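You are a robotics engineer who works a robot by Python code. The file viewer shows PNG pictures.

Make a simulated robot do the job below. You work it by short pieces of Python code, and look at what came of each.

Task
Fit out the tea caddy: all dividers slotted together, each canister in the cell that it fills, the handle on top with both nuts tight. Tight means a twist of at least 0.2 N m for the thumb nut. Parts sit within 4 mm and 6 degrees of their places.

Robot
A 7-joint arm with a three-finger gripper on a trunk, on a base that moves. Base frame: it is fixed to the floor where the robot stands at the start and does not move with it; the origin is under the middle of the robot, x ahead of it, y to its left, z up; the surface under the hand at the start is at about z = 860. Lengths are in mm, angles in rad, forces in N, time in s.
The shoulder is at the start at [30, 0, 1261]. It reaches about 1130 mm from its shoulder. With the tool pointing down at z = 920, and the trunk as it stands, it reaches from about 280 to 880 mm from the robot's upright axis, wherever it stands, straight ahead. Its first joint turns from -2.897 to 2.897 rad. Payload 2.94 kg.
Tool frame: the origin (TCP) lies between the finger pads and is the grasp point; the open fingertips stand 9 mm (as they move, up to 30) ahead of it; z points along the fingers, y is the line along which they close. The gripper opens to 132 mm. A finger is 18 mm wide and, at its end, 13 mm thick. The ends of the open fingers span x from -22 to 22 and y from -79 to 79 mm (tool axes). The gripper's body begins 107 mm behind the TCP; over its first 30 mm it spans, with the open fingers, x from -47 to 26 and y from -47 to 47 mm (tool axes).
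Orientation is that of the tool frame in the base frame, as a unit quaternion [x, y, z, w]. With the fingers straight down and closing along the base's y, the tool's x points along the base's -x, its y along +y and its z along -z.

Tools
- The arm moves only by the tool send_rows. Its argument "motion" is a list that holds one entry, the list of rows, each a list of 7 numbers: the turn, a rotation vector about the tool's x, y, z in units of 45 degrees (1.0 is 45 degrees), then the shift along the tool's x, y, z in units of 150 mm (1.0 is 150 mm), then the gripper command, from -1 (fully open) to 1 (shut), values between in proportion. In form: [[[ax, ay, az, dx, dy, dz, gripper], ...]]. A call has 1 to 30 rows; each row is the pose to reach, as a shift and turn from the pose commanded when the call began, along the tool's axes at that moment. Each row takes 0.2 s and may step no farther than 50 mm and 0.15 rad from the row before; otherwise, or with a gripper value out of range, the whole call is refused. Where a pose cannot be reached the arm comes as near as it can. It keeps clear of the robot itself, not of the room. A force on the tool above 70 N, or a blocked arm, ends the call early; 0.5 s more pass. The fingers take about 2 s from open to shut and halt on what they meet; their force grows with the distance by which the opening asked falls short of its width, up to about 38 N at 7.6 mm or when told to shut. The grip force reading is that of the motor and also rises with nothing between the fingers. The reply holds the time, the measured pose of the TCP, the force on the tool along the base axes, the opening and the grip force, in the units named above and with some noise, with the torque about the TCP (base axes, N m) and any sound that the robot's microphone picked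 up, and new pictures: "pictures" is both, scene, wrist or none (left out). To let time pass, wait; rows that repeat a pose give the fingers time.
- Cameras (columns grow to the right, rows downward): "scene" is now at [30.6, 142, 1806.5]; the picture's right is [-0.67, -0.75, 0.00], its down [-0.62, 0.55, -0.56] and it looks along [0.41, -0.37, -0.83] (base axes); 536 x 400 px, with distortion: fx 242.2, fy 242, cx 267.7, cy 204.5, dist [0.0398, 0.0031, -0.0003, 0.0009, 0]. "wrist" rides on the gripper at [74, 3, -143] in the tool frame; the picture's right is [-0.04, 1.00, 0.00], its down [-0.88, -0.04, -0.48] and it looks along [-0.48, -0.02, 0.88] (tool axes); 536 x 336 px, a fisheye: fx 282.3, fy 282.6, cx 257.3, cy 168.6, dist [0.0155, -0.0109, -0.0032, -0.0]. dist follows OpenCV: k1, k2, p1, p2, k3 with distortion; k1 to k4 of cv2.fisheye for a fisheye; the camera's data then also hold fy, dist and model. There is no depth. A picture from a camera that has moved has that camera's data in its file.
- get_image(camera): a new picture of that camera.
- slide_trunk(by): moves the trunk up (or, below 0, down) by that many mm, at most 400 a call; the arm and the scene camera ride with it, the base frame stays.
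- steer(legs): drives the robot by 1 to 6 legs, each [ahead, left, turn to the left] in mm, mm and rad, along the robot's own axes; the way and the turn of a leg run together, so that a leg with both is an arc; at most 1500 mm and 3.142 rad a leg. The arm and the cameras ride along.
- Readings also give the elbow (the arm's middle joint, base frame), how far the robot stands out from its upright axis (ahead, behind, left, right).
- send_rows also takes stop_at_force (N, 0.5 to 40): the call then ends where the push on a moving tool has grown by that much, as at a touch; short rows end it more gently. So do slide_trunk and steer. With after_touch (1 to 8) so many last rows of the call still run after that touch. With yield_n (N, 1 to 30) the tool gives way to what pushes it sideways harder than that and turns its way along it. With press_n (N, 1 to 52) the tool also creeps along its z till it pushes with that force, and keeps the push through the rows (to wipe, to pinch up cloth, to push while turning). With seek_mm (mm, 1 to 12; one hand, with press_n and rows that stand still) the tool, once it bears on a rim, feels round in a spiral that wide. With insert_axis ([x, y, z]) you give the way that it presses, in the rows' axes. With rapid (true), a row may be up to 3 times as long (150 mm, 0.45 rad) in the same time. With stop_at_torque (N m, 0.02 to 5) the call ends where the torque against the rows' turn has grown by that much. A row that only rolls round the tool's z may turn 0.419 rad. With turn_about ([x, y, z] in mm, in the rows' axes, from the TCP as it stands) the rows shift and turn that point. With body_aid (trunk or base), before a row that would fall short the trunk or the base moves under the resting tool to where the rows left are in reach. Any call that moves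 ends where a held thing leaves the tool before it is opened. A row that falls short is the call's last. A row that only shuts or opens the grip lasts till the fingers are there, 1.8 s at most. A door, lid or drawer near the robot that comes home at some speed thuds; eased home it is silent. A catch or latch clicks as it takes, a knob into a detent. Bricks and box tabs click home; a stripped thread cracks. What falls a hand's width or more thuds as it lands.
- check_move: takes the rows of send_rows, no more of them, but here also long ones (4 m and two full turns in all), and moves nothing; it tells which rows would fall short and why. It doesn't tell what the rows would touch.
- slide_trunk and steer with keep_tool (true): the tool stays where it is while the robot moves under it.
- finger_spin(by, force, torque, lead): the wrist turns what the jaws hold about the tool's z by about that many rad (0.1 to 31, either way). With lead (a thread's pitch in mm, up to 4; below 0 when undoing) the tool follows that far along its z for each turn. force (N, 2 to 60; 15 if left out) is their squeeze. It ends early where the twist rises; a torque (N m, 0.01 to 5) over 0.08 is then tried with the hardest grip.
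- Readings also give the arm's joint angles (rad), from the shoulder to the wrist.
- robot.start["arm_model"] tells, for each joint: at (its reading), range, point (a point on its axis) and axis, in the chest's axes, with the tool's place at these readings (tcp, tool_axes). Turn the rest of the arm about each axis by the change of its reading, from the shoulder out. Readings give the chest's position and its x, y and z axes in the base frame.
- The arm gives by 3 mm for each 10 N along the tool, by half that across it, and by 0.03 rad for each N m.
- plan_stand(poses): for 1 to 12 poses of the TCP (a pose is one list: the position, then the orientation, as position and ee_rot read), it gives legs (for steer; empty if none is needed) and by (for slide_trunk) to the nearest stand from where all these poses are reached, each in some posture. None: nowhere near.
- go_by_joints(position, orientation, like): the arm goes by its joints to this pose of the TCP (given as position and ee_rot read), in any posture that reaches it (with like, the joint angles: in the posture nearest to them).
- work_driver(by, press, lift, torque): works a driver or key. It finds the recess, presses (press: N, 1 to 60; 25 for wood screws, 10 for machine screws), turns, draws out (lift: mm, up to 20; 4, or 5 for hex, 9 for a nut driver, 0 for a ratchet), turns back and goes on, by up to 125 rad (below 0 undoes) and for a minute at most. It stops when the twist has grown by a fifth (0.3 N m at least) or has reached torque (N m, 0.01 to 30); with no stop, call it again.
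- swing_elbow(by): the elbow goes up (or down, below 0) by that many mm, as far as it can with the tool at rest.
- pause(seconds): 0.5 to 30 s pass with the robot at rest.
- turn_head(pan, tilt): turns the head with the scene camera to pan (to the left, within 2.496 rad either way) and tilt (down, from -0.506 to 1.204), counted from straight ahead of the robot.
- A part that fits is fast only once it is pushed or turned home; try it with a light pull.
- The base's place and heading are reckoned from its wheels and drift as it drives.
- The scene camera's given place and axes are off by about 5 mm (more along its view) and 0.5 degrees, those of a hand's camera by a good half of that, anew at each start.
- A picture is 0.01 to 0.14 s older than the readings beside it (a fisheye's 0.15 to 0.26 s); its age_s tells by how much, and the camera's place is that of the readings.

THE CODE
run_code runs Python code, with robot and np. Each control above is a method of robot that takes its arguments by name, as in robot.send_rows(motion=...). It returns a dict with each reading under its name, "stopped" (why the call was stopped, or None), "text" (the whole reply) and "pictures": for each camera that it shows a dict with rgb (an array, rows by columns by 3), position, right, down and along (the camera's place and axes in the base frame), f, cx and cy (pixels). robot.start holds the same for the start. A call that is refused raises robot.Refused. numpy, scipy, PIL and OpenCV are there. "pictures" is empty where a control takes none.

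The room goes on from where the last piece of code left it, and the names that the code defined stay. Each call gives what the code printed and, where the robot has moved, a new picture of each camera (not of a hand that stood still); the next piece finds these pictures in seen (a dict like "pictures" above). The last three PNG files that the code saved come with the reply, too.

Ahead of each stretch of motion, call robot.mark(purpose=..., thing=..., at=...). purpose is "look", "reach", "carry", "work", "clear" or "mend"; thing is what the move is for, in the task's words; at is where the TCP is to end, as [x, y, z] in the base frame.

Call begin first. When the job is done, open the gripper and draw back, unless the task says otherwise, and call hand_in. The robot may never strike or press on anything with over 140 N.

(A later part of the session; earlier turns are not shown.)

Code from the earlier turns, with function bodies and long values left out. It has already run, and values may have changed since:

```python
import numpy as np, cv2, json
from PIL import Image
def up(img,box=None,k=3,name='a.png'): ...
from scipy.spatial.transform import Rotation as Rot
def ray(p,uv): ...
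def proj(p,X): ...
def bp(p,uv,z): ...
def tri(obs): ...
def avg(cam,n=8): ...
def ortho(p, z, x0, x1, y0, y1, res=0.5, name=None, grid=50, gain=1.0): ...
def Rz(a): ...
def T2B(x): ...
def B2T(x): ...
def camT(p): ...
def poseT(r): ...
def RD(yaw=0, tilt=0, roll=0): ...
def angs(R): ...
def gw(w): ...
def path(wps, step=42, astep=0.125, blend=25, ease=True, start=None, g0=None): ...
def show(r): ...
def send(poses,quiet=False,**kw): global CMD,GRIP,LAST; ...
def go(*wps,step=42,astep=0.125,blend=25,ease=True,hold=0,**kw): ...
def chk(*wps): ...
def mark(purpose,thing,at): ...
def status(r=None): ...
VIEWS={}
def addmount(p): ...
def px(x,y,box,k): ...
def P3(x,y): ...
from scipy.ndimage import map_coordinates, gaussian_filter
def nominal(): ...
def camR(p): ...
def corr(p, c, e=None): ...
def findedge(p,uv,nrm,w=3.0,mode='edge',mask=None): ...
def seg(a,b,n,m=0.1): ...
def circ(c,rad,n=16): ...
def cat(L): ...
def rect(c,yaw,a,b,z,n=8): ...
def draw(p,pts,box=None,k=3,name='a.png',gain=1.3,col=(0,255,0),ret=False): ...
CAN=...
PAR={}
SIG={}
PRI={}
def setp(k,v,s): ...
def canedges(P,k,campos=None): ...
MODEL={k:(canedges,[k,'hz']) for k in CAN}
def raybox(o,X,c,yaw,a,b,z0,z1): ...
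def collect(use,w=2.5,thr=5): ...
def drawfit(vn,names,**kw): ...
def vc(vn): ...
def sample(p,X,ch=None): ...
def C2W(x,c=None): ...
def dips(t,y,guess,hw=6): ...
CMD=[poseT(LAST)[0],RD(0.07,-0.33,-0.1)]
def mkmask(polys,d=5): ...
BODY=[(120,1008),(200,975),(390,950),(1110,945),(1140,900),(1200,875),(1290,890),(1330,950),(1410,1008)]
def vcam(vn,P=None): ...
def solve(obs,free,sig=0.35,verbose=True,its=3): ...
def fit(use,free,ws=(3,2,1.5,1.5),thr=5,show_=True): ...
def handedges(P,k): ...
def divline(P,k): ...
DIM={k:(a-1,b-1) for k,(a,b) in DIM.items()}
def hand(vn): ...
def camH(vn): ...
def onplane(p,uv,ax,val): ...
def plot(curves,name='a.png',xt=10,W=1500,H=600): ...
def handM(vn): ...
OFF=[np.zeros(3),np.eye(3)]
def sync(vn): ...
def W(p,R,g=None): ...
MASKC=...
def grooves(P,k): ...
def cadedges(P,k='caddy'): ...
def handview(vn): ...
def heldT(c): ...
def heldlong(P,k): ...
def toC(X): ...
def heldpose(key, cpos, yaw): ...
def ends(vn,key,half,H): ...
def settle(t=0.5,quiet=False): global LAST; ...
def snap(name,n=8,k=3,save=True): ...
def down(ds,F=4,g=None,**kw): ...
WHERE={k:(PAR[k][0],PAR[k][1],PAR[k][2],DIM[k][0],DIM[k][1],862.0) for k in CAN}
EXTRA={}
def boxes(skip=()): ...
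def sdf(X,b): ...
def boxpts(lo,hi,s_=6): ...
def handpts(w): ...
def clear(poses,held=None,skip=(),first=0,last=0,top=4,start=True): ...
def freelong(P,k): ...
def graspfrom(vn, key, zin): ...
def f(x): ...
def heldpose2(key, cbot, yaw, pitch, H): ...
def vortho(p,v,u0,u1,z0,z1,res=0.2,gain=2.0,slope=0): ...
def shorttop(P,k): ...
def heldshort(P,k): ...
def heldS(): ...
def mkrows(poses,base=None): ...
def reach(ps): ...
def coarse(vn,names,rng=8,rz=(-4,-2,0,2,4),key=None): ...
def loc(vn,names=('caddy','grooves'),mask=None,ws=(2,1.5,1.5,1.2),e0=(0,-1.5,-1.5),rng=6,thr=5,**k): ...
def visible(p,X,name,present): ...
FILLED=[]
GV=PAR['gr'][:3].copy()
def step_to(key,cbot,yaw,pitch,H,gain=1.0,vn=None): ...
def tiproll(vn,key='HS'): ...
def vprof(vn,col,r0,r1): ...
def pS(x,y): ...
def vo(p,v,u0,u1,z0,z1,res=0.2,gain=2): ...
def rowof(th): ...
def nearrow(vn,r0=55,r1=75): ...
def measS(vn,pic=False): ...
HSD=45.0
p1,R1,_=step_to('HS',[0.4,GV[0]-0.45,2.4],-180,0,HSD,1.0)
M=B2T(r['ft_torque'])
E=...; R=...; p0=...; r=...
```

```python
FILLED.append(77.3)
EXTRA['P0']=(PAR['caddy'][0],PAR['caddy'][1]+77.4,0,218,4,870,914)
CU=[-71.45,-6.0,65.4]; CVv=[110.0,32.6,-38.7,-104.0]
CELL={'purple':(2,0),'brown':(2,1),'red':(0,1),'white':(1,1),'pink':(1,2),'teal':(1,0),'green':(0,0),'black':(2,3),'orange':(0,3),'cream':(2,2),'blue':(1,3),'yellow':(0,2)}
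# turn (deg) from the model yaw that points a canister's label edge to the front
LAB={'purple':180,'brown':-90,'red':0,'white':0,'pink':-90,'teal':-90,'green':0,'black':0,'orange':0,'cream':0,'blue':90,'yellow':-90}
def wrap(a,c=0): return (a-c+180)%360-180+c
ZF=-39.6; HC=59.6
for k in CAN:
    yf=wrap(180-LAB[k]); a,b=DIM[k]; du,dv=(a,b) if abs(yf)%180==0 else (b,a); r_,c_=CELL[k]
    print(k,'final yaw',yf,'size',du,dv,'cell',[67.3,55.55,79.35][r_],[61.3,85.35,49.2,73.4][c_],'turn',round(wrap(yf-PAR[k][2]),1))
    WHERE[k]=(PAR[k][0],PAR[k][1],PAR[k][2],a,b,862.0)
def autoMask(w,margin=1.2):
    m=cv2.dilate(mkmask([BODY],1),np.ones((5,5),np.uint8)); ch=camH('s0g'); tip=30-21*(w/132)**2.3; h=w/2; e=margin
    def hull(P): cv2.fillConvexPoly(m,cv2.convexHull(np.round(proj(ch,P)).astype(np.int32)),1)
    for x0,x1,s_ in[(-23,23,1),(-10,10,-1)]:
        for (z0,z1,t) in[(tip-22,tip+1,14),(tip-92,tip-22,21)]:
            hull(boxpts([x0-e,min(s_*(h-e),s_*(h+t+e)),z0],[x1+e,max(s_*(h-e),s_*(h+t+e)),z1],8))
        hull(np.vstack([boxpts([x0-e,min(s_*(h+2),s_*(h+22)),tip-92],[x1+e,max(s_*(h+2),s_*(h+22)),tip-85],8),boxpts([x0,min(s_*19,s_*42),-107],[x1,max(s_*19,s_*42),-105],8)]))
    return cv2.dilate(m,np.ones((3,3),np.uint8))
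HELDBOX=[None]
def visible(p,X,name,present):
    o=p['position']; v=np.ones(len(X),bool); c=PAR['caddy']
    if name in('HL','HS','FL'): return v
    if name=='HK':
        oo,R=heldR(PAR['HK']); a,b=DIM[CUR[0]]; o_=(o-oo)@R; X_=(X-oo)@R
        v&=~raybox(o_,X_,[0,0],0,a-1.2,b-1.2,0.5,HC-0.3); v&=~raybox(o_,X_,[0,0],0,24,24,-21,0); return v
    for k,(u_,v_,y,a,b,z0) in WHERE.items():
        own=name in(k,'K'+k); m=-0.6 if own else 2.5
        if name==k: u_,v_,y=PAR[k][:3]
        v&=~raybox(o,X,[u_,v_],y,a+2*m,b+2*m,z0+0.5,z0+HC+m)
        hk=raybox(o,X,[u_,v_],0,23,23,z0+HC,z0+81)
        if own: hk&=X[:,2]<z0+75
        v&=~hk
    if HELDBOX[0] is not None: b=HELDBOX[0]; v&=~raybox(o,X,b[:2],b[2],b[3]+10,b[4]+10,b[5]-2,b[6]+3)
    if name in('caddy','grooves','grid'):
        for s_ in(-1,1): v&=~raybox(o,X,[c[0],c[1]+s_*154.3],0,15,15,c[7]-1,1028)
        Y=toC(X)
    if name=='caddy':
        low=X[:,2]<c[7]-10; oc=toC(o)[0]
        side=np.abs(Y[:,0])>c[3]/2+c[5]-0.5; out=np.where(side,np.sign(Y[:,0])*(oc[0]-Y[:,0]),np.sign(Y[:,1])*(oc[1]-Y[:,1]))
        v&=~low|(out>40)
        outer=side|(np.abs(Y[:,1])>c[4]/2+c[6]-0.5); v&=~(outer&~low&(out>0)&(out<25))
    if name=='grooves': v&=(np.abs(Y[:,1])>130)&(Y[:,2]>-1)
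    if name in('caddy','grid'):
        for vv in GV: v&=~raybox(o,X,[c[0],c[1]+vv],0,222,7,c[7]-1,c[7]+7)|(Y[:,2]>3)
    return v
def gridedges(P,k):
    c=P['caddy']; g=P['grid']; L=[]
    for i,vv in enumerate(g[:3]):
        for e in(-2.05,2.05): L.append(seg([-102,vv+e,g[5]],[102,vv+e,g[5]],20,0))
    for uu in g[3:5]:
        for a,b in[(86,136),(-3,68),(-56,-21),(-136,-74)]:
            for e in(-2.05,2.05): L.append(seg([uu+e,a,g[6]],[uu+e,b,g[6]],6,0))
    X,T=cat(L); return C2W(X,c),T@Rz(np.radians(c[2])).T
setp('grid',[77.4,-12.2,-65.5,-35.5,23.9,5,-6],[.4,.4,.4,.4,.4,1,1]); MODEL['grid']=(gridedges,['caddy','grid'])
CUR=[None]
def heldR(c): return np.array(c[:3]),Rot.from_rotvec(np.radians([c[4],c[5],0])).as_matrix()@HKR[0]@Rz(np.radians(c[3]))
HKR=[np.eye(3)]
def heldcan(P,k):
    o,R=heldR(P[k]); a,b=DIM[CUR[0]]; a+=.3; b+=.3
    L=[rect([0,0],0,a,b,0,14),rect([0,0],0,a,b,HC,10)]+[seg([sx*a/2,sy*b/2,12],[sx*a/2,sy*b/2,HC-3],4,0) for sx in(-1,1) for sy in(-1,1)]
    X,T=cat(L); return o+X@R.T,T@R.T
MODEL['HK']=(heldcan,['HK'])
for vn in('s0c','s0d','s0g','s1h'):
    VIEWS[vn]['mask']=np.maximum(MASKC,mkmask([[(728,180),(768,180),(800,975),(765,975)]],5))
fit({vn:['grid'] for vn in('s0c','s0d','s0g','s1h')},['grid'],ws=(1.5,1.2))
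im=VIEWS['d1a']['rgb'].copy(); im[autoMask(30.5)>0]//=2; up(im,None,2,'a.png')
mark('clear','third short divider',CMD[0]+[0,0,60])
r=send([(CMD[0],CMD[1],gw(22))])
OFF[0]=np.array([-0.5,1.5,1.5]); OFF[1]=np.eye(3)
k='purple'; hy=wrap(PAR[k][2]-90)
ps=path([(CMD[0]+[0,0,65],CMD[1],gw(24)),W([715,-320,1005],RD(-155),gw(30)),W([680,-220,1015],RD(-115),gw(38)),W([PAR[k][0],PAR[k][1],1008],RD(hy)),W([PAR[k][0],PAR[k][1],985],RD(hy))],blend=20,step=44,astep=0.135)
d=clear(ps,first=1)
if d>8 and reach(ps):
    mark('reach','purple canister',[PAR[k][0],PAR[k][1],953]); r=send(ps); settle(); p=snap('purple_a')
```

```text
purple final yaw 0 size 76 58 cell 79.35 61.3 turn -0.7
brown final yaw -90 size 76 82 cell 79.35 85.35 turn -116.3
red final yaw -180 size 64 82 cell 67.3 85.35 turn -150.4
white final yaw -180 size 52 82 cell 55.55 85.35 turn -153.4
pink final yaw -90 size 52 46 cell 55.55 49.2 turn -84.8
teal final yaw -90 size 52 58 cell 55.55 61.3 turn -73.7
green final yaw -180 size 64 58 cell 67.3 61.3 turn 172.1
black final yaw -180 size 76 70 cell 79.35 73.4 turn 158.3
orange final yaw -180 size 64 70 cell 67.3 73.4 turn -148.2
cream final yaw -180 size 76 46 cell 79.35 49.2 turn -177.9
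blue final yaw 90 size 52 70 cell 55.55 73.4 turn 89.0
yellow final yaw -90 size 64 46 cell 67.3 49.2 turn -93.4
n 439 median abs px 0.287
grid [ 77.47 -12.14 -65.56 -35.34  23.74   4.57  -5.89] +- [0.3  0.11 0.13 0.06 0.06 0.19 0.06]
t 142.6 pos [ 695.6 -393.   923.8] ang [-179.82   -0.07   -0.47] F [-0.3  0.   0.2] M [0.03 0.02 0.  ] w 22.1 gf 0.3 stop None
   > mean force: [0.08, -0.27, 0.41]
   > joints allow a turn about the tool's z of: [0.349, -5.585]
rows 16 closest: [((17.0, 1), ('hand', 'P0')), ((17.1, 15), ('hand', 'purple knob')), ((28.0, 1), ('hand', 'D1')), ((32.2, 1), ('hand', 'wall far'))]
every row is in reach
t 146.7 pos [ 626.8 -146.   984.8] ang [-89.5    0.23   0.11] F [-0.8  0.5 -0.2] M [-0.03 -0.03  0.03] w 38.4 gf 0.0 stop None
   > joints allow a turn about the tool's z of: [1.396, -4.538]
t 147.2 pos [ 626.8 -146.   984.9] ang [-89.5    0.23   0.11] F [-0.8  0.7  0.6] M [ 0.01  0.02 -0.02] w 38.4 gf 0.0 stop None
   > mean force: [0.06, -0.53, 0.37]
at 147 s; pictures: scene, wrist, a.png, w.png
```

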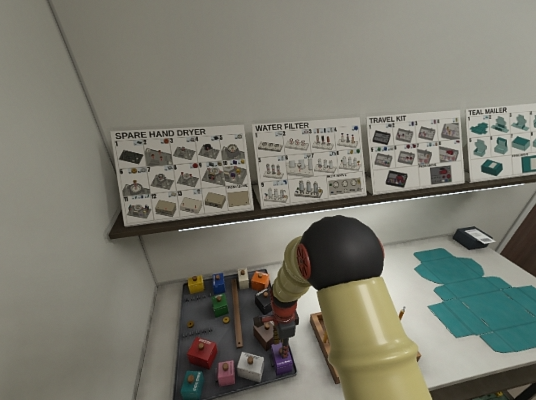

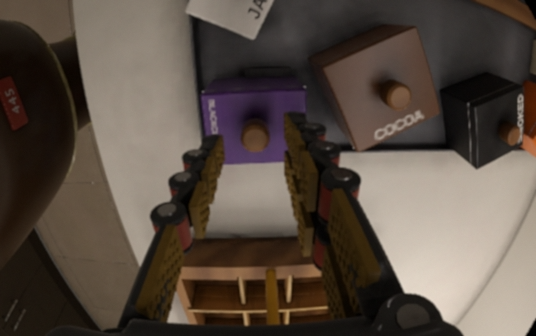

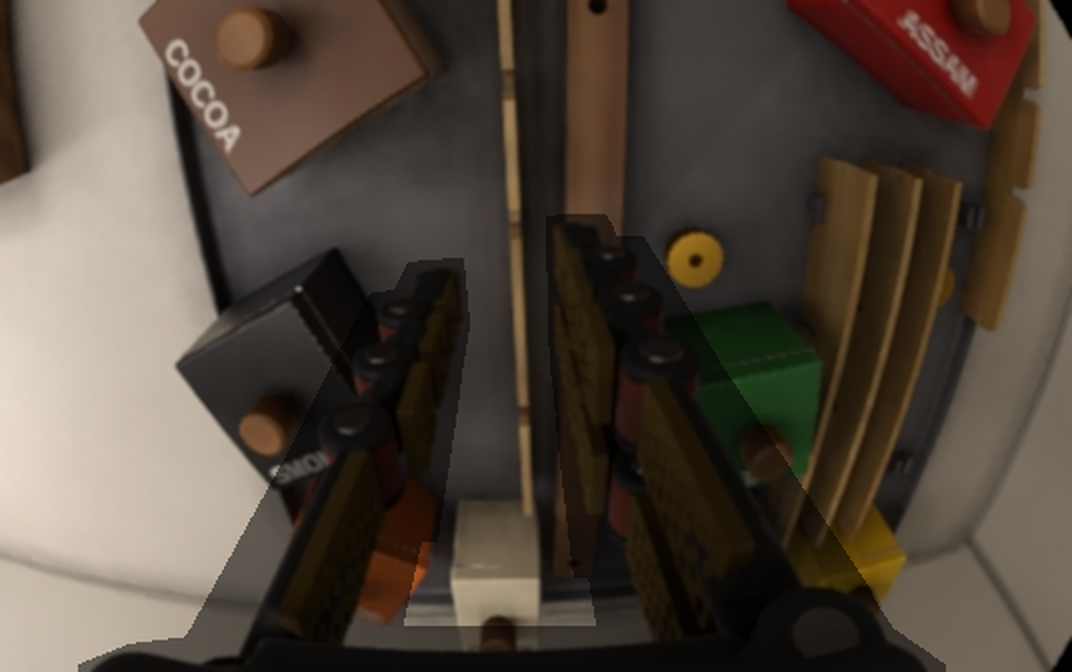

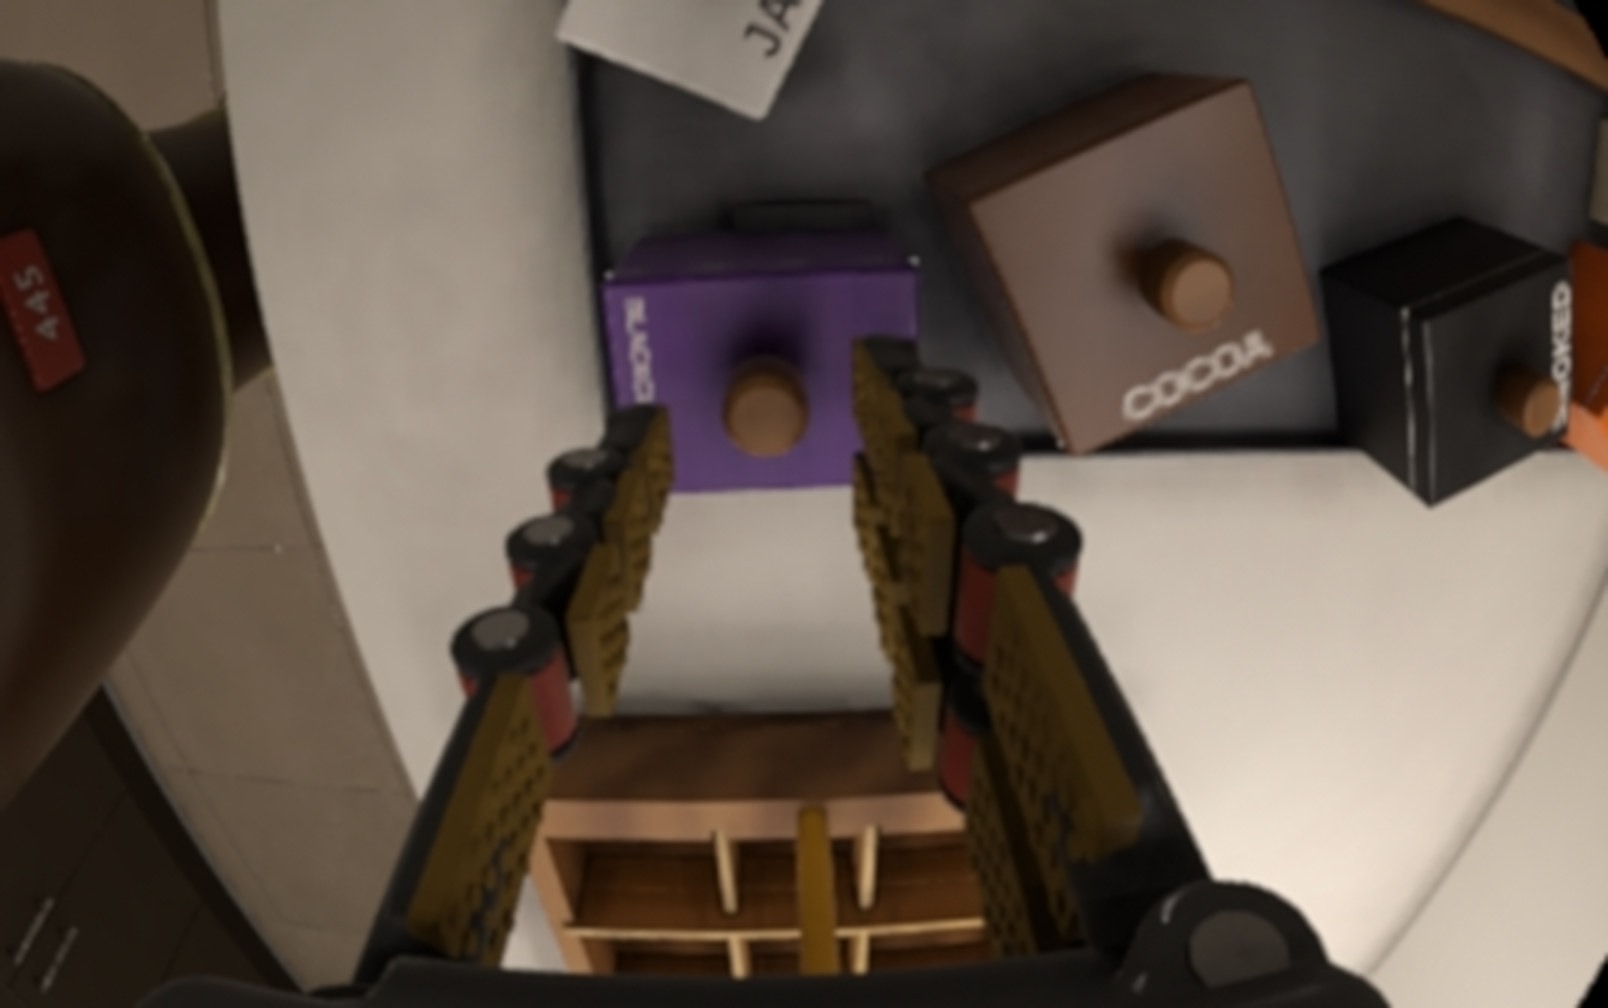

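```python
def canedges(P,k):
    c=P[k]; zt,zk,rk,z0=P['hz']
    return cat([rect(c[:2],c[2],c[3],c[4],zt,12),circ([c[0],c[1],zk-1],rk-0.2,12),rect(c[:2],c[2],c[3],c[4],z0,5)])
for k in CAN: MODEL[k]=(canedges,[k,'hz']); PAR[k][3:5]=np.array(DIM[k])+0.2
INTRAY=list(CAN)
def locate(k,vn):
    VIEWS[vn]['mask']=autoMask(VIEWS[vn]['w'])
    loc(vn,INTRAY+['handle','caddy'],e0=(0.5,0,-1.5),rng=4,thr=3)
    PRI[k][:]=PAR[k]; SIG[k][:]=[2,2,2,.01,.01]; old=PAR[k].copy()
    for w in(2,1.5,1.2): solve([o for o in collect({vn:INTRAY},w,3) if o[1]==k],[k],verbose=False)
    print(k,PAR[k][:3].round(2),'moved in fit',(PAR[k]-old)[:3].round(2)); sync(vn)
def grip(k,R,dz=0):
    zl=PAR['hz'][0]; zax=R[:,2]; sn=np.hypot(zax[0],zax[1])
    tipc=np.array([PAR[k][0],PAR[k][1],zl+2.5+22*sn+dz])
    # the pads' middle (8 mm behind the tips) on the knob's axis
    hold=tipc-zax*6; tipc[:2]-=(hold-tipc)[:2]
    g=tipc-zax*30
    ps=[W(g+[0,0,16],R,gw(34)),W(g+[0,0,5],R,gw(32)),W(g,R,gw(30))]
    r=send(ps,quiet=True); r=send([(CMD[0],CMD[1],gw(8))])
    vn=k+'_b'; snap(vn,save=False); CUR[0]=k
    hp=CMD[0]-OFF[0]; hR=OFF[1].T@CMD[1]
    HKR[0]=hR.T@RD(PAR[k][2]); o=hR.T@(np.array([PAR[k][0],PAR[k][1],zl])-hp)
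    setp('HK',np.r_[o,0,0,0],[2,2,1.0,3,1,1]); fitheld(vn,rng=2); WHERE.pop(k); INTRAY.remove(k)
    return r
def fitheld(vn,rng=0):
    hv=handview(vn); VIEWS[hv]['mask']=autoMask(VIEWS[vn]['w'])
    if rng:
        d=coarse(hv,['HK'],rng,rz=(-1,0,1)); PAR['HK'][:3]-=d
    fit({hv:['HK']},['HK'],ws=(2,1.5,1.5,1.2),thr=3)
k='purple'; locate(k,k+'_a'); a=drawfit(k+'_a',INTRAY+['caddy','handle'],gain=1.6,ret=True,k=2)
r=grip(k,RD(hy)); b=drawfit('H'+k+'_b',['HK'],gain=1.6,ret=True,k=2); Image.fromarray(np.vstack([a,b])).save('a.png')
```

```text
n 199 median abs px 0.382
e_purple_a [-0.62  0.68 -2.86 -3.61 -0.41 -0.57] +- [0.26 0.24 0.3  1.22 1.1  0.54]
purple [ 627.52 -147.11    0.9 ] moved in fit [ 0.09 -0.75  0.22]
hand [ 626.24 -145.78  982.3 ] [-89.54   0.44   0.13] cmd-hand [0.69 0.92 4.2 ] [0.44 0.13 0.21]
t 149.6 pos [ 628.2 -145.9  956.2] ang [-89.5   -0.13  -0.34] F [ 0.7 -0.3 -0.8] M [-0.02  0.01  0.03] w 19.2 gf 37.6 stop None
   > mean force: [0.15, -0.31, 0.05]
   > joints allow a turn about the tool's z of: [1.396, -4.538]
n 40 median abs px 0.271
HK [ 0.04 -1.23 29.31 -0.69 -1.51 -1.02] +- [0.14 0.16 0.47 0.21 0.41 0.17]
at 150 s; pictures: scene, wrist, a.png
```

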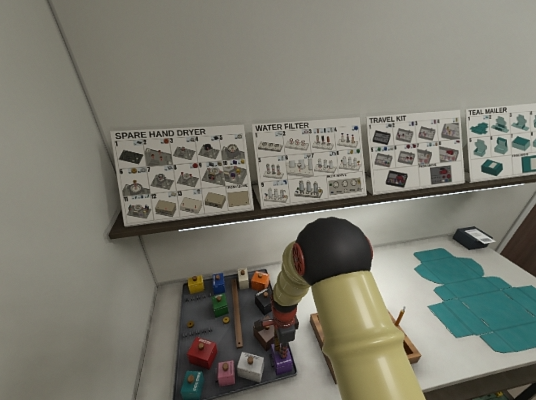

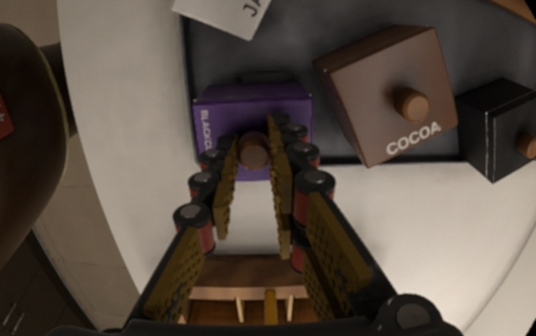

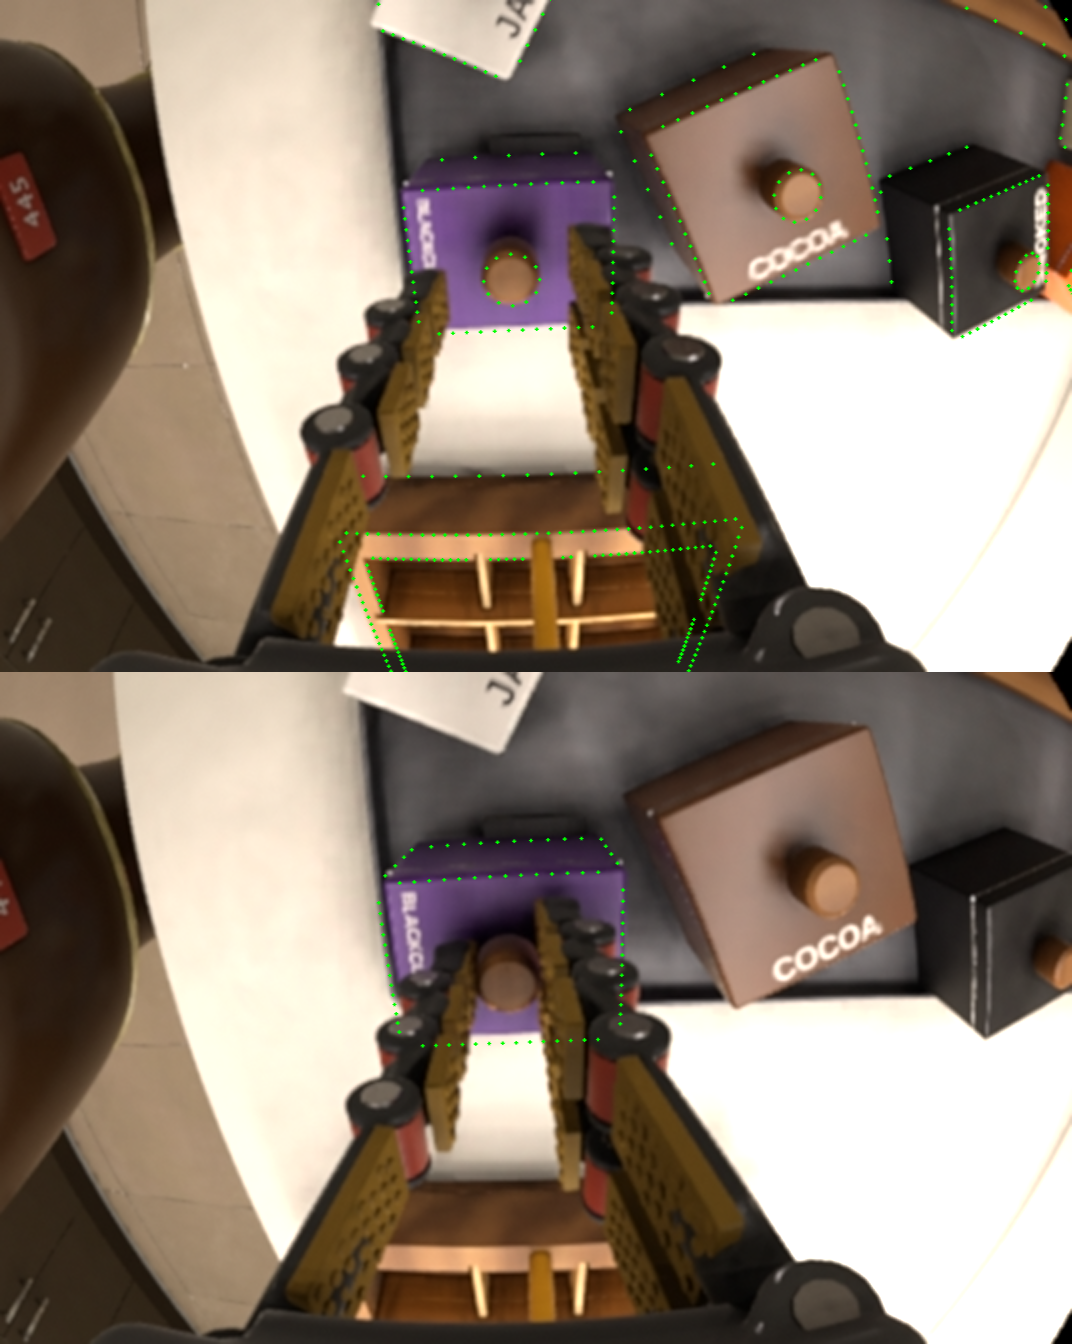

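```python
VIEWS['purple_b']['f32']=avg('wrist',24)['f32']; VIEWS['purple_b'].pop('_sp',None); handview('purple_b')
drawfit('Hpurple_b',['HK'],box=(180,70,330,200),k=9,gain=2.2,name='a.png')
draw(VIEWS['purple_b'],None,box=(305,15,470,175),k=8,gain=1.8,name='b.png')
```

```text
at 150 s; pictures: a.png, b.png
```

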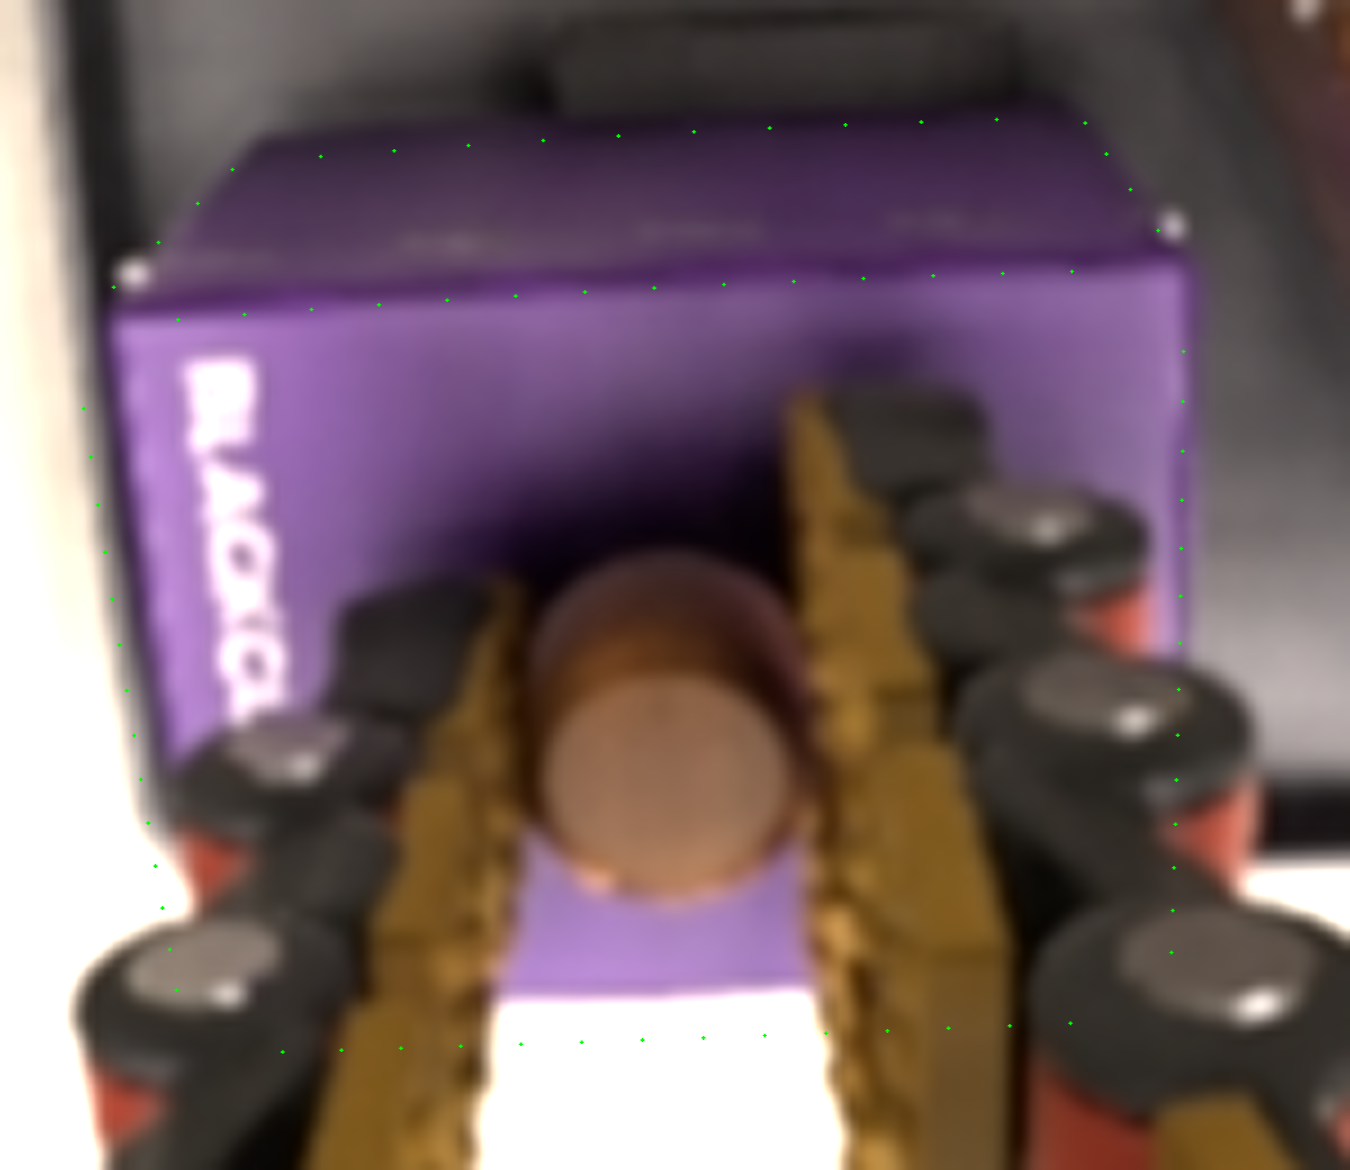

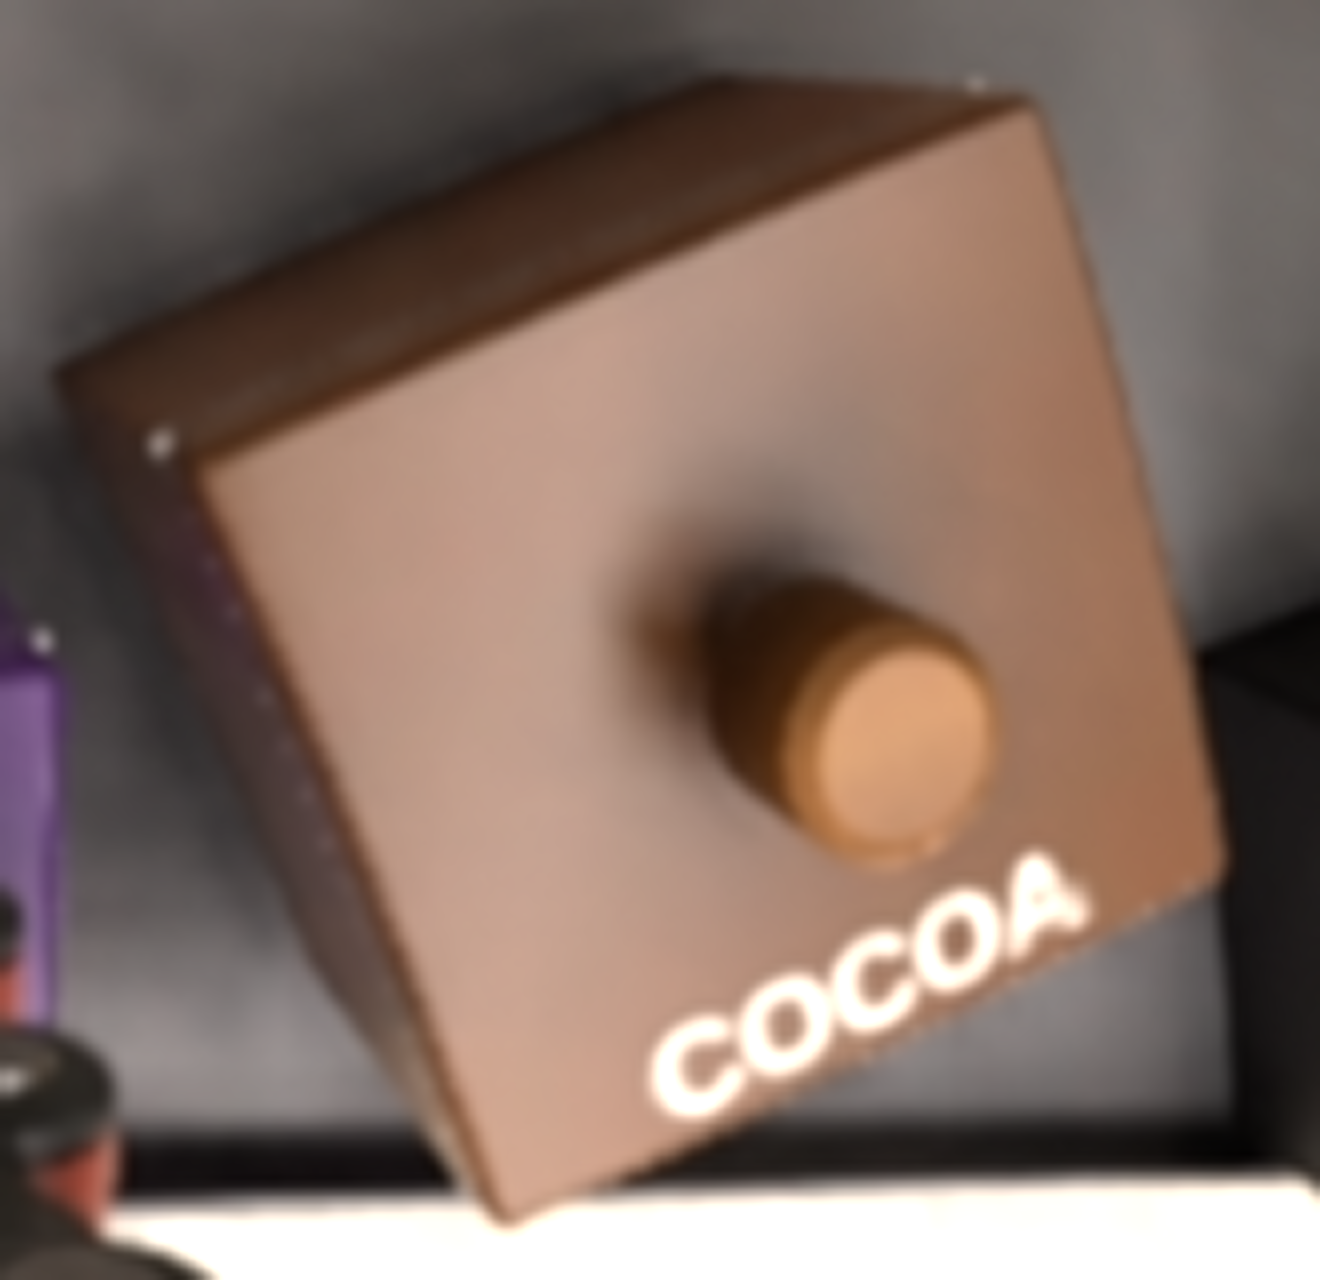

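```python
def heldcan(P,k):
    o,R=heldR(P[k]); a,b=DIM[CUR[0]]
    L=[rect([0,0],0,a-1.7,b-1.7,0,16),rect([0,0],0,a,b,HC-1,8),circ([0,0,-20],8.1,24)]+[seg([sx*(a/2-.4),sy*(b/2-.4),14],[sx*(a/2-.4),sy*(b/2-.4),HC-4],4,0) for sx in(-1,1) for sy in(-1,1)]
    X,T=cat(L); return o+X@R.T,T@R.T
MODEL['HK']=(heldcan,['HK'])
_vis2=visible
def visible(p,X,name,present):
    if name=='HK':
        o=p['position']; oo,R=heldR(PAR['HK']); a,b=DIM[CUR[0]]; o_=(o-oo)@R; X_=(X-oo)@R
        v=~raybox(o_,X_,[0,0],0,a-1.6,b-1.6,0.5,HC-1.5); v&=~raybox(o_,X_,[0,0],0,23,23,-21,0)|(X_[:,2]<-15); return v
    return _vis2(p,X,name,present)
def canedges(P,k):
    c=P[k]; zt,zk,rk,z0=P['hz']
    return cat([rect(c[:2],c[2],c[3]-1.7,c[4]-1.7,zt,12),circ([c[0],c[1],zt+20],8.1,16),rect(c[:2],c[2],c[3],c[4],z0+1,5)])
for k in CAN: MODEL[k]=(canedges,[k,'hz'])
def _vis3(p,X,name,present,_f=visible):
    return _f(p,X,name,present)
def fitheld(vn,rng=0):
    hv=handview(vn); VIEWS[hv]['mask']=autoMask(VIEWS[vn]['w'],0.6)
    if rng:
        best=(-1,None); x0=PAR['HK'].copy()
        for dx in np.arange(-rng,rng+.1,0.75):
            for dy in(-2,0,2):
                PAR['HK'][:]=x0+[dx,0,0,dy,0,0]; ob=collect({hv:['HK']},1.0,4); n=sum(len(o[2]) for o in ob)
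                if n>best[0]: best=(n,PAR['HK'].copy())
        PAR['HK'][:]=best[1]
    fit({hv:['HK']},['HK'],ws=(1.8,1.5,1.2,1.2),thr=3)
setp('HK',[0.5,0.4,31.6,0,0,0],[2,.3,.6,3,.4,.6]); fitheld('purple_b',2)
drawfit('Hpurple_b',['HK'],box=(180,70,330,200),k=7,gain=2.2,name='a.png')
def canpose(k,h,dx=(0,0)):
    # hand pose that holds the canister upright over its cell, its bottom h above the rim
    o,R=heldR(PAR['HK']); Rw=RD(wrap(180-LAB[k])+PAR['caddy'][2]); hR=Rw@R.T; r_,c_=CELL[k]
    return C2W([CU[r_]+dx[0],CVv[c_]+dx[1],h+HC])[0]-hR@o,hR
def heldK():
    o,R=heldR(PAR['HK']); a,b=DIM[CUR[0]]; return o+boxpts([-a/2,-b/2,0],[a/2,b/2,60],6)@R.T
def lerpR(Ra,Rb,dyaw,t):
    # turn by dyaw (deg) about the vertical, with the small rest blended in
    rest=Rot.from_matrix((Rz(np.radians(dyaw))@Ra).T@Rb).as_rotvec()
    return Rz(np.radians(dyaw*t))@Ra@Rot.from_rotvec(rest*t).as_matrix()
def turnpath(pts,Ra,Rb,dyaw,i0,i1,g=None):
    # the turn is spread over the legs from point i0 to point i1
    pts=[np.array(p,float) for p in pts]; L=np.r_[0,np.cumsum([np.linalg.norm(b-a) for a,b in zip(pts[i0:i1],pts[i0+1:i1+1])])]; L/=L[-1]; out=[]
    for i,p in enumerate(pts):
        t=0 if i<=i0 else 1 if i>=i1 else L[i-i0]
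        if i0<i<=i1 and (t-L[i-i0-1])*abs(dyaw)>100: out.append(((p+pts[i-1])/2,lerpR(Ra,Rb,dyaw,(t+L[i-i0-1])/2),g))
        out.append((p,lerpR(Ra,Rb,dyaw,t),g))
    return out
OFFC=[np.array([0.5,2.5,1.5]),np.eye(3)]
def plancarry(k,dyaw,pre=None,hover=None,zt=1058):
    r_,c_=CELL[k]; nb=[j for j in PLACED if abs(CELL[j][0]-r_)<=1 and abs(CELL[j][1]-c_)<=1]
    h=hover if hover is not None else (28 if nb else 13)
    pc=CMD[0].copy(); Ra=CMD[1].copy(); ph=pc-OFF[0]; OFF[0]=OFFC[0].copy(); OFF[1]=OFFC[1].copy()
    tp,tR=canpose(k,h); tp,tR,_=W(tp,tR); dz=tp[2]-(PAR['caddy'][7]+h+HC+32)
    best=None
    for uv in([733] if r_==2 else [548] if r_==0 else [733,548]):
        pre_=[pc+np.array(q) for q in(pre if pre is not None else[[0,0,45],[0,0,92]])]
        mid=[[uv,-280,zt+dz],[uv,-345,zt+dz]] if c_>0 or r_==1 else [[uv,-290,zt+dz]]
        pts=pre_+mid+[[tp[0],tp[1],zt+dz-(4 if nb else 20)],tp]
        ps=path(turnpath(pts,Ra,tR,dyaw,len(pre_)-1,len(pts)-2),step=44,astep=0.135,blend=16)
        L=sum(np.linalg.norm(np.array(b)-np.array(a)) for a,b in zip(pts[:-1],pts[1:]))
        if best is None or L<best[0]: best=(L,ps)
    ps=best[1]; d=clear(ps,heldK(),first=1,top=5)
    return ps,d
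PLACED=[]
def meascan(k,vn,pic=False):
    snap(vn,save=False); VIEWS[vn]['mask']=autoMask(VIEWS[vn]['w']); PRI['HK'][:]=PAR['HK']; SIG['HK'][:]=[1,.3,.3,2,.4,.5]; fitheld(vn)
    o,R=heldR(PAR['HK']); a,b=DIM[k]; tp,tR=VIEWS[vn]['tool']; c=tp+np.array([0,-2.5,-1])+tR@o
    HELDBOX[0]=(c[0],c[1],angs(tR@R)[0],a,b,c[2]-HC,c[2])
    loc(vn,['caddy','grooves','grid'],e0=(0.5,-2.5,-1),rng=4)
    hp,hR=handM(vn); bot=toC(hp+hR@(o+R@[0,0,HC]))[0]; A=angs(hR@R); r_,c_=CELL[k]
    err=np.array([bot[0]-CU[r_],bot[1]-CVv[c_],bot[2],wrap(A[0]-wrap(180-LAB[k])-PAR['caddy'][2]),A[1],A[2]])
    print(k,'off cell du,dv',err[:2].round(2),'bottom over rim %.1f'%err[2],'yaw,tilts',err[3:].round(2)); sync(vn)
    if pic:
        a_=drawfit(vn,['caddy','grooves','grid'],gain=1.3,ret=True,k=2); b_=drawfit('H'+vn,['HK'],gain=1.3,ret=True,k=2); m=(np.abs(b_.astype(int)-[0,255,0]).sum(2)<120); a_[m]=[255,0,0]; Image.fromarray(a_).save('w.png')
    HELDBOX[0]=None
    return err
k='purple'; ps,d=plancarry(k,-0.9)
if d>5 and reach(ps):
    mark('carry',k+' canister',canpose(k,ZF)[0]); r=send(ps); settle(); err=meascan(k,k+'_c',True)
```

```text
n 60 median abs px 0.158
HK [ 0.62  0.3  31.74 -0.2   0.13  0.51] +- [0.11 0.08 0.27 0.22 0.22 0.16]
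rows 10 closest: [((7.9, 9), ('held', 'P0')), ((12.8, 9), ('held', 'wall L')), ((12.8, 9), ('held', 'wall far')), ((16.2, 1), ('held', 'brown')), ((18.7, 9), ('held', 'D1'))]
every row is in reach
t 152.7 pos [ 704.7 -360.1 1013.9] ang [-90.47   0.63   0.23] F [-0.1  0.1 -0.9] M [-0.01 -0.03 -0.01] w 18.2 gf 35.2 stop None
   > joints allow a turn about the tool's z of: [1.745, -4.189]
t 153.2 pos [ 704.4 -360.3 1013.9] ang [-90.47   0.46   0.22] F [-0.2  0.2 -0.6] M [ 0.02 -0.02 -0.02] w 18.2 gf 35.2 stop None
   > mean force: [0.08, -0.24, -1.48]
n 24 median abs px 0.176
HK [-0.83  0.54 31.67  0.95  0.11  0.65] +- [0.13 0.13 0.27 0.47 0.27 0.24]
n 188 median abs px 0.129
e_purple_c [ 0.89 -1.66 -0.73 -3.47 -2.86 -0.12] +- [0.45 0.27 0.44 1.2  1.62 0.72]
purple off cell du,dv [ 2.82 -1.8 ] bottom over rim 13.1 yaw,tilts [-1.27  0.27 -0.01]
hand [ 705.68 -362.48 1013.41] [-90.48   0.66   0.38] cmd-hand [-1.67  2.75  1.51] [0.15 0.25 0.12]
at 153 s; pictures: scene, wrist, a.png, w.png
```

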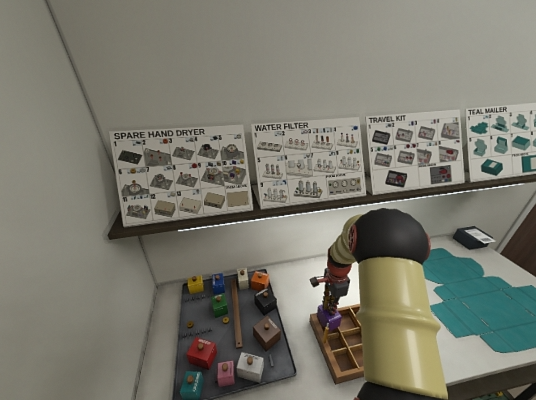

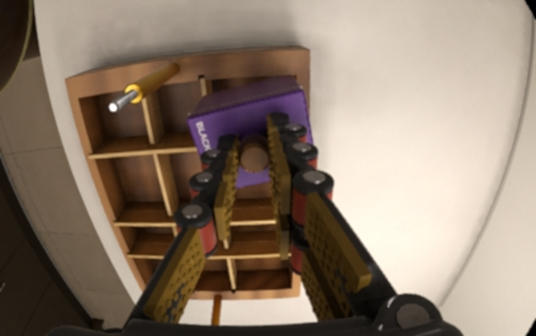

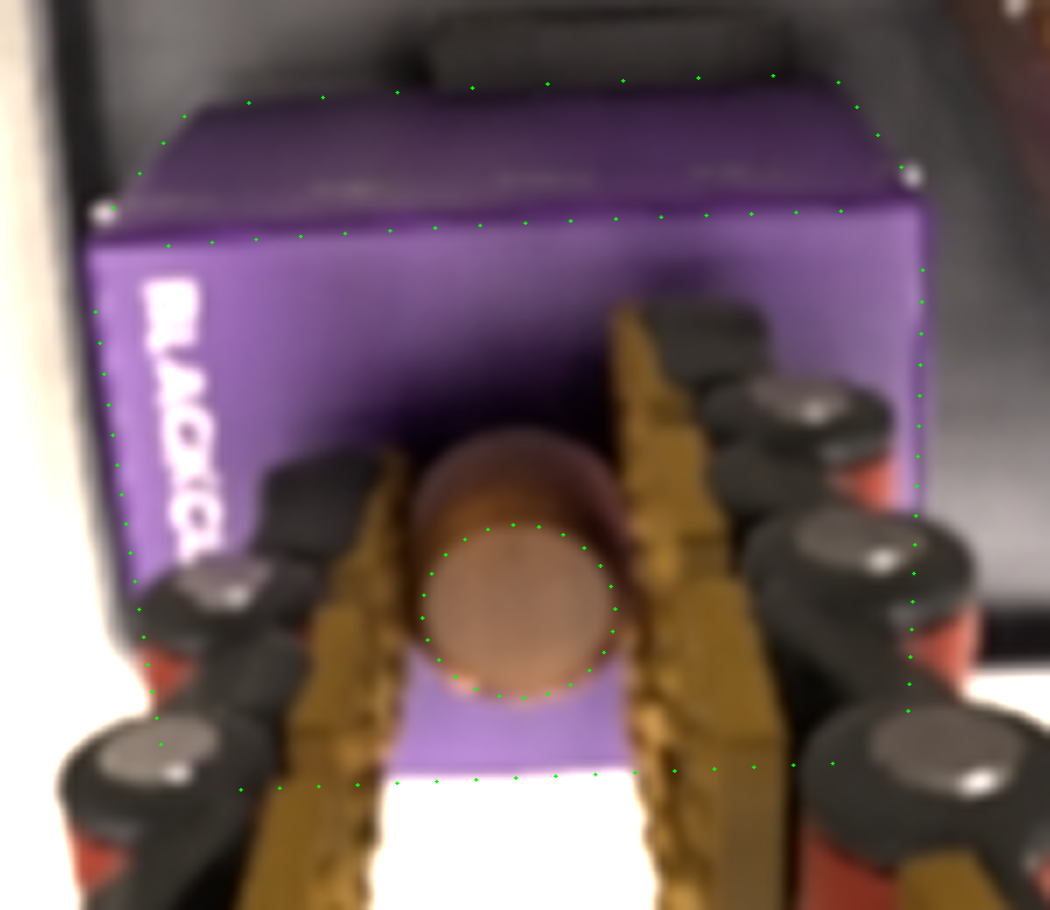

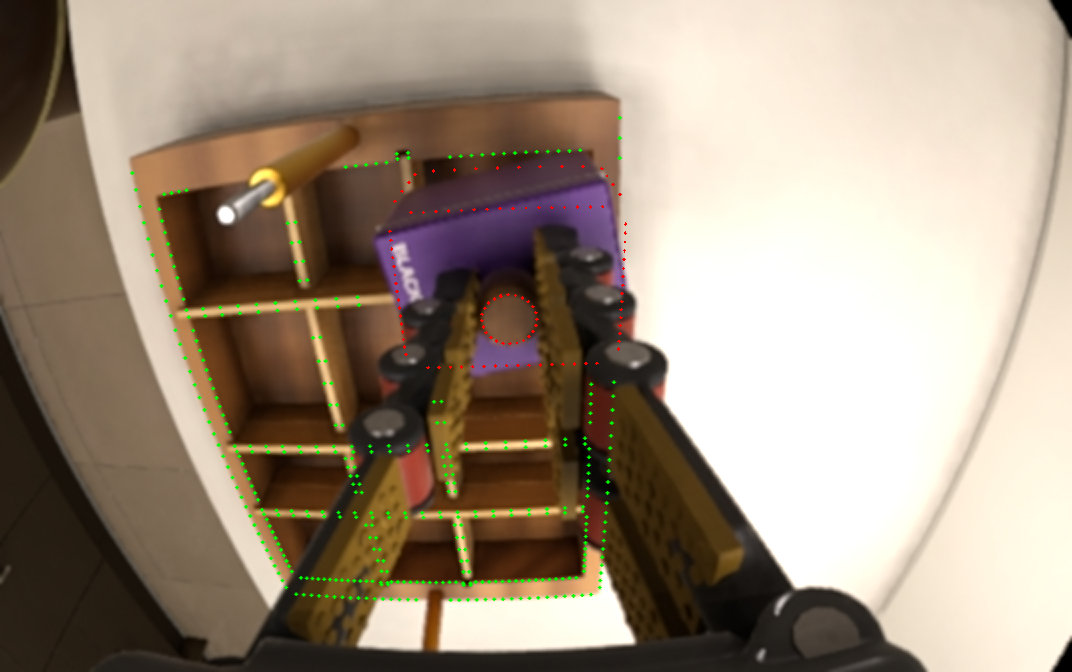

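```python
def fitheld(vn,rng=2,ry=20):
    hv=handview(vn); V=VIEWS[hv]; V['mask']=mask=autoMask(VIEWS[vn]['w'],0.6); p=vcam(hv)
    if rng:
        g=np.stack([gaussian_filter(V['f32'][...,c],0.8) for c in range(3)],-1); g=np.sqrt(np.maximum(g,1)); gx=np.gradient(g,axis=1); gy=np.gradient(g,axis=0)
        best=(-1,None); x0=PAR['HK'].copy()
        for dy in np.arange(-ry,ry+.1,1.0):
            PAR['HK'][:]=x0+[0,0,0,dy,0,0]; X,T=heldcan(PAR,'HK'); v=visible(p,X,'HK',[]); X=X[v]; T=T[v]
            uv=proj(p,X); d=proj(p,X+T*.5)-uv; d/=np.linalg.norm(d,axis=1)[:,None]+1e-9; n=np.c_[-d[:,1],d[:,0]]
            ok=mask[np.clip(uv[:,1].round().astype(int),0,335),np.clip(uv[:,0].round().astype(int),0,535)]==0; X=X[ok]; n=n[ok]
            for dx in np.arange(-rng,rng+.1,0.5):
                w=proj(p,X+[dx,0,0]); i=np.clip(w[:,1].round().astype(int),0,335); j=np.clip(w[:,0].round().astype(int),0,535)
                s_=np.minimum(np.linalg.norm(gx[i,j]*n[:,:1]+gy[i,j]*n[:,1:],axis=1),0.6).mean()
                if s_>best[0]: best=(s_,x0+[dx,0,0,dy,0,0])
        PAR['HK'][:]=best[1]; PRI['HK'][[0,3]]=best[1][[0,3]]
    fit({hv:['HK']},['HK'],ws=(1.8,1.5,1.2,1.2),thr=3)
PAR['HK'][:]=[0,0.4,31.7,0,0.1,0.4]
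err=meascan(k,k+'_c',True)
drawfit('Hpurple_c',['HK'],box=(180,65,330,200),k=7,gain=1.8,name='a.png')
```

```text
n 54 median abs px 0.21
HK [ -0.76   0.39  31.49 -11.54   0.12   0.64] +- [0.09 0.1  0.23 0.23 0.22 0.16]
n 186 median abs px 0.127
e_purple_c [ 0.97 -1.55 -0.84 -3.82 -2.49  0.03] +- [0.44 0.29 0.42 1.17 1.6  0.76]
purple off cell du,dv [ 2.67 -1.71] bottom over rim 13.2 yaw,tilts [11.23  0.23 -0.09]
hand [ 705.72 -362.41 1013.33] [-90.47   0.68   0.36] cmd-hand [-1.72  2.68  1.6 ] [0.18 0.23 0.11]
at 153 s; pictures: w.png, a.png
```

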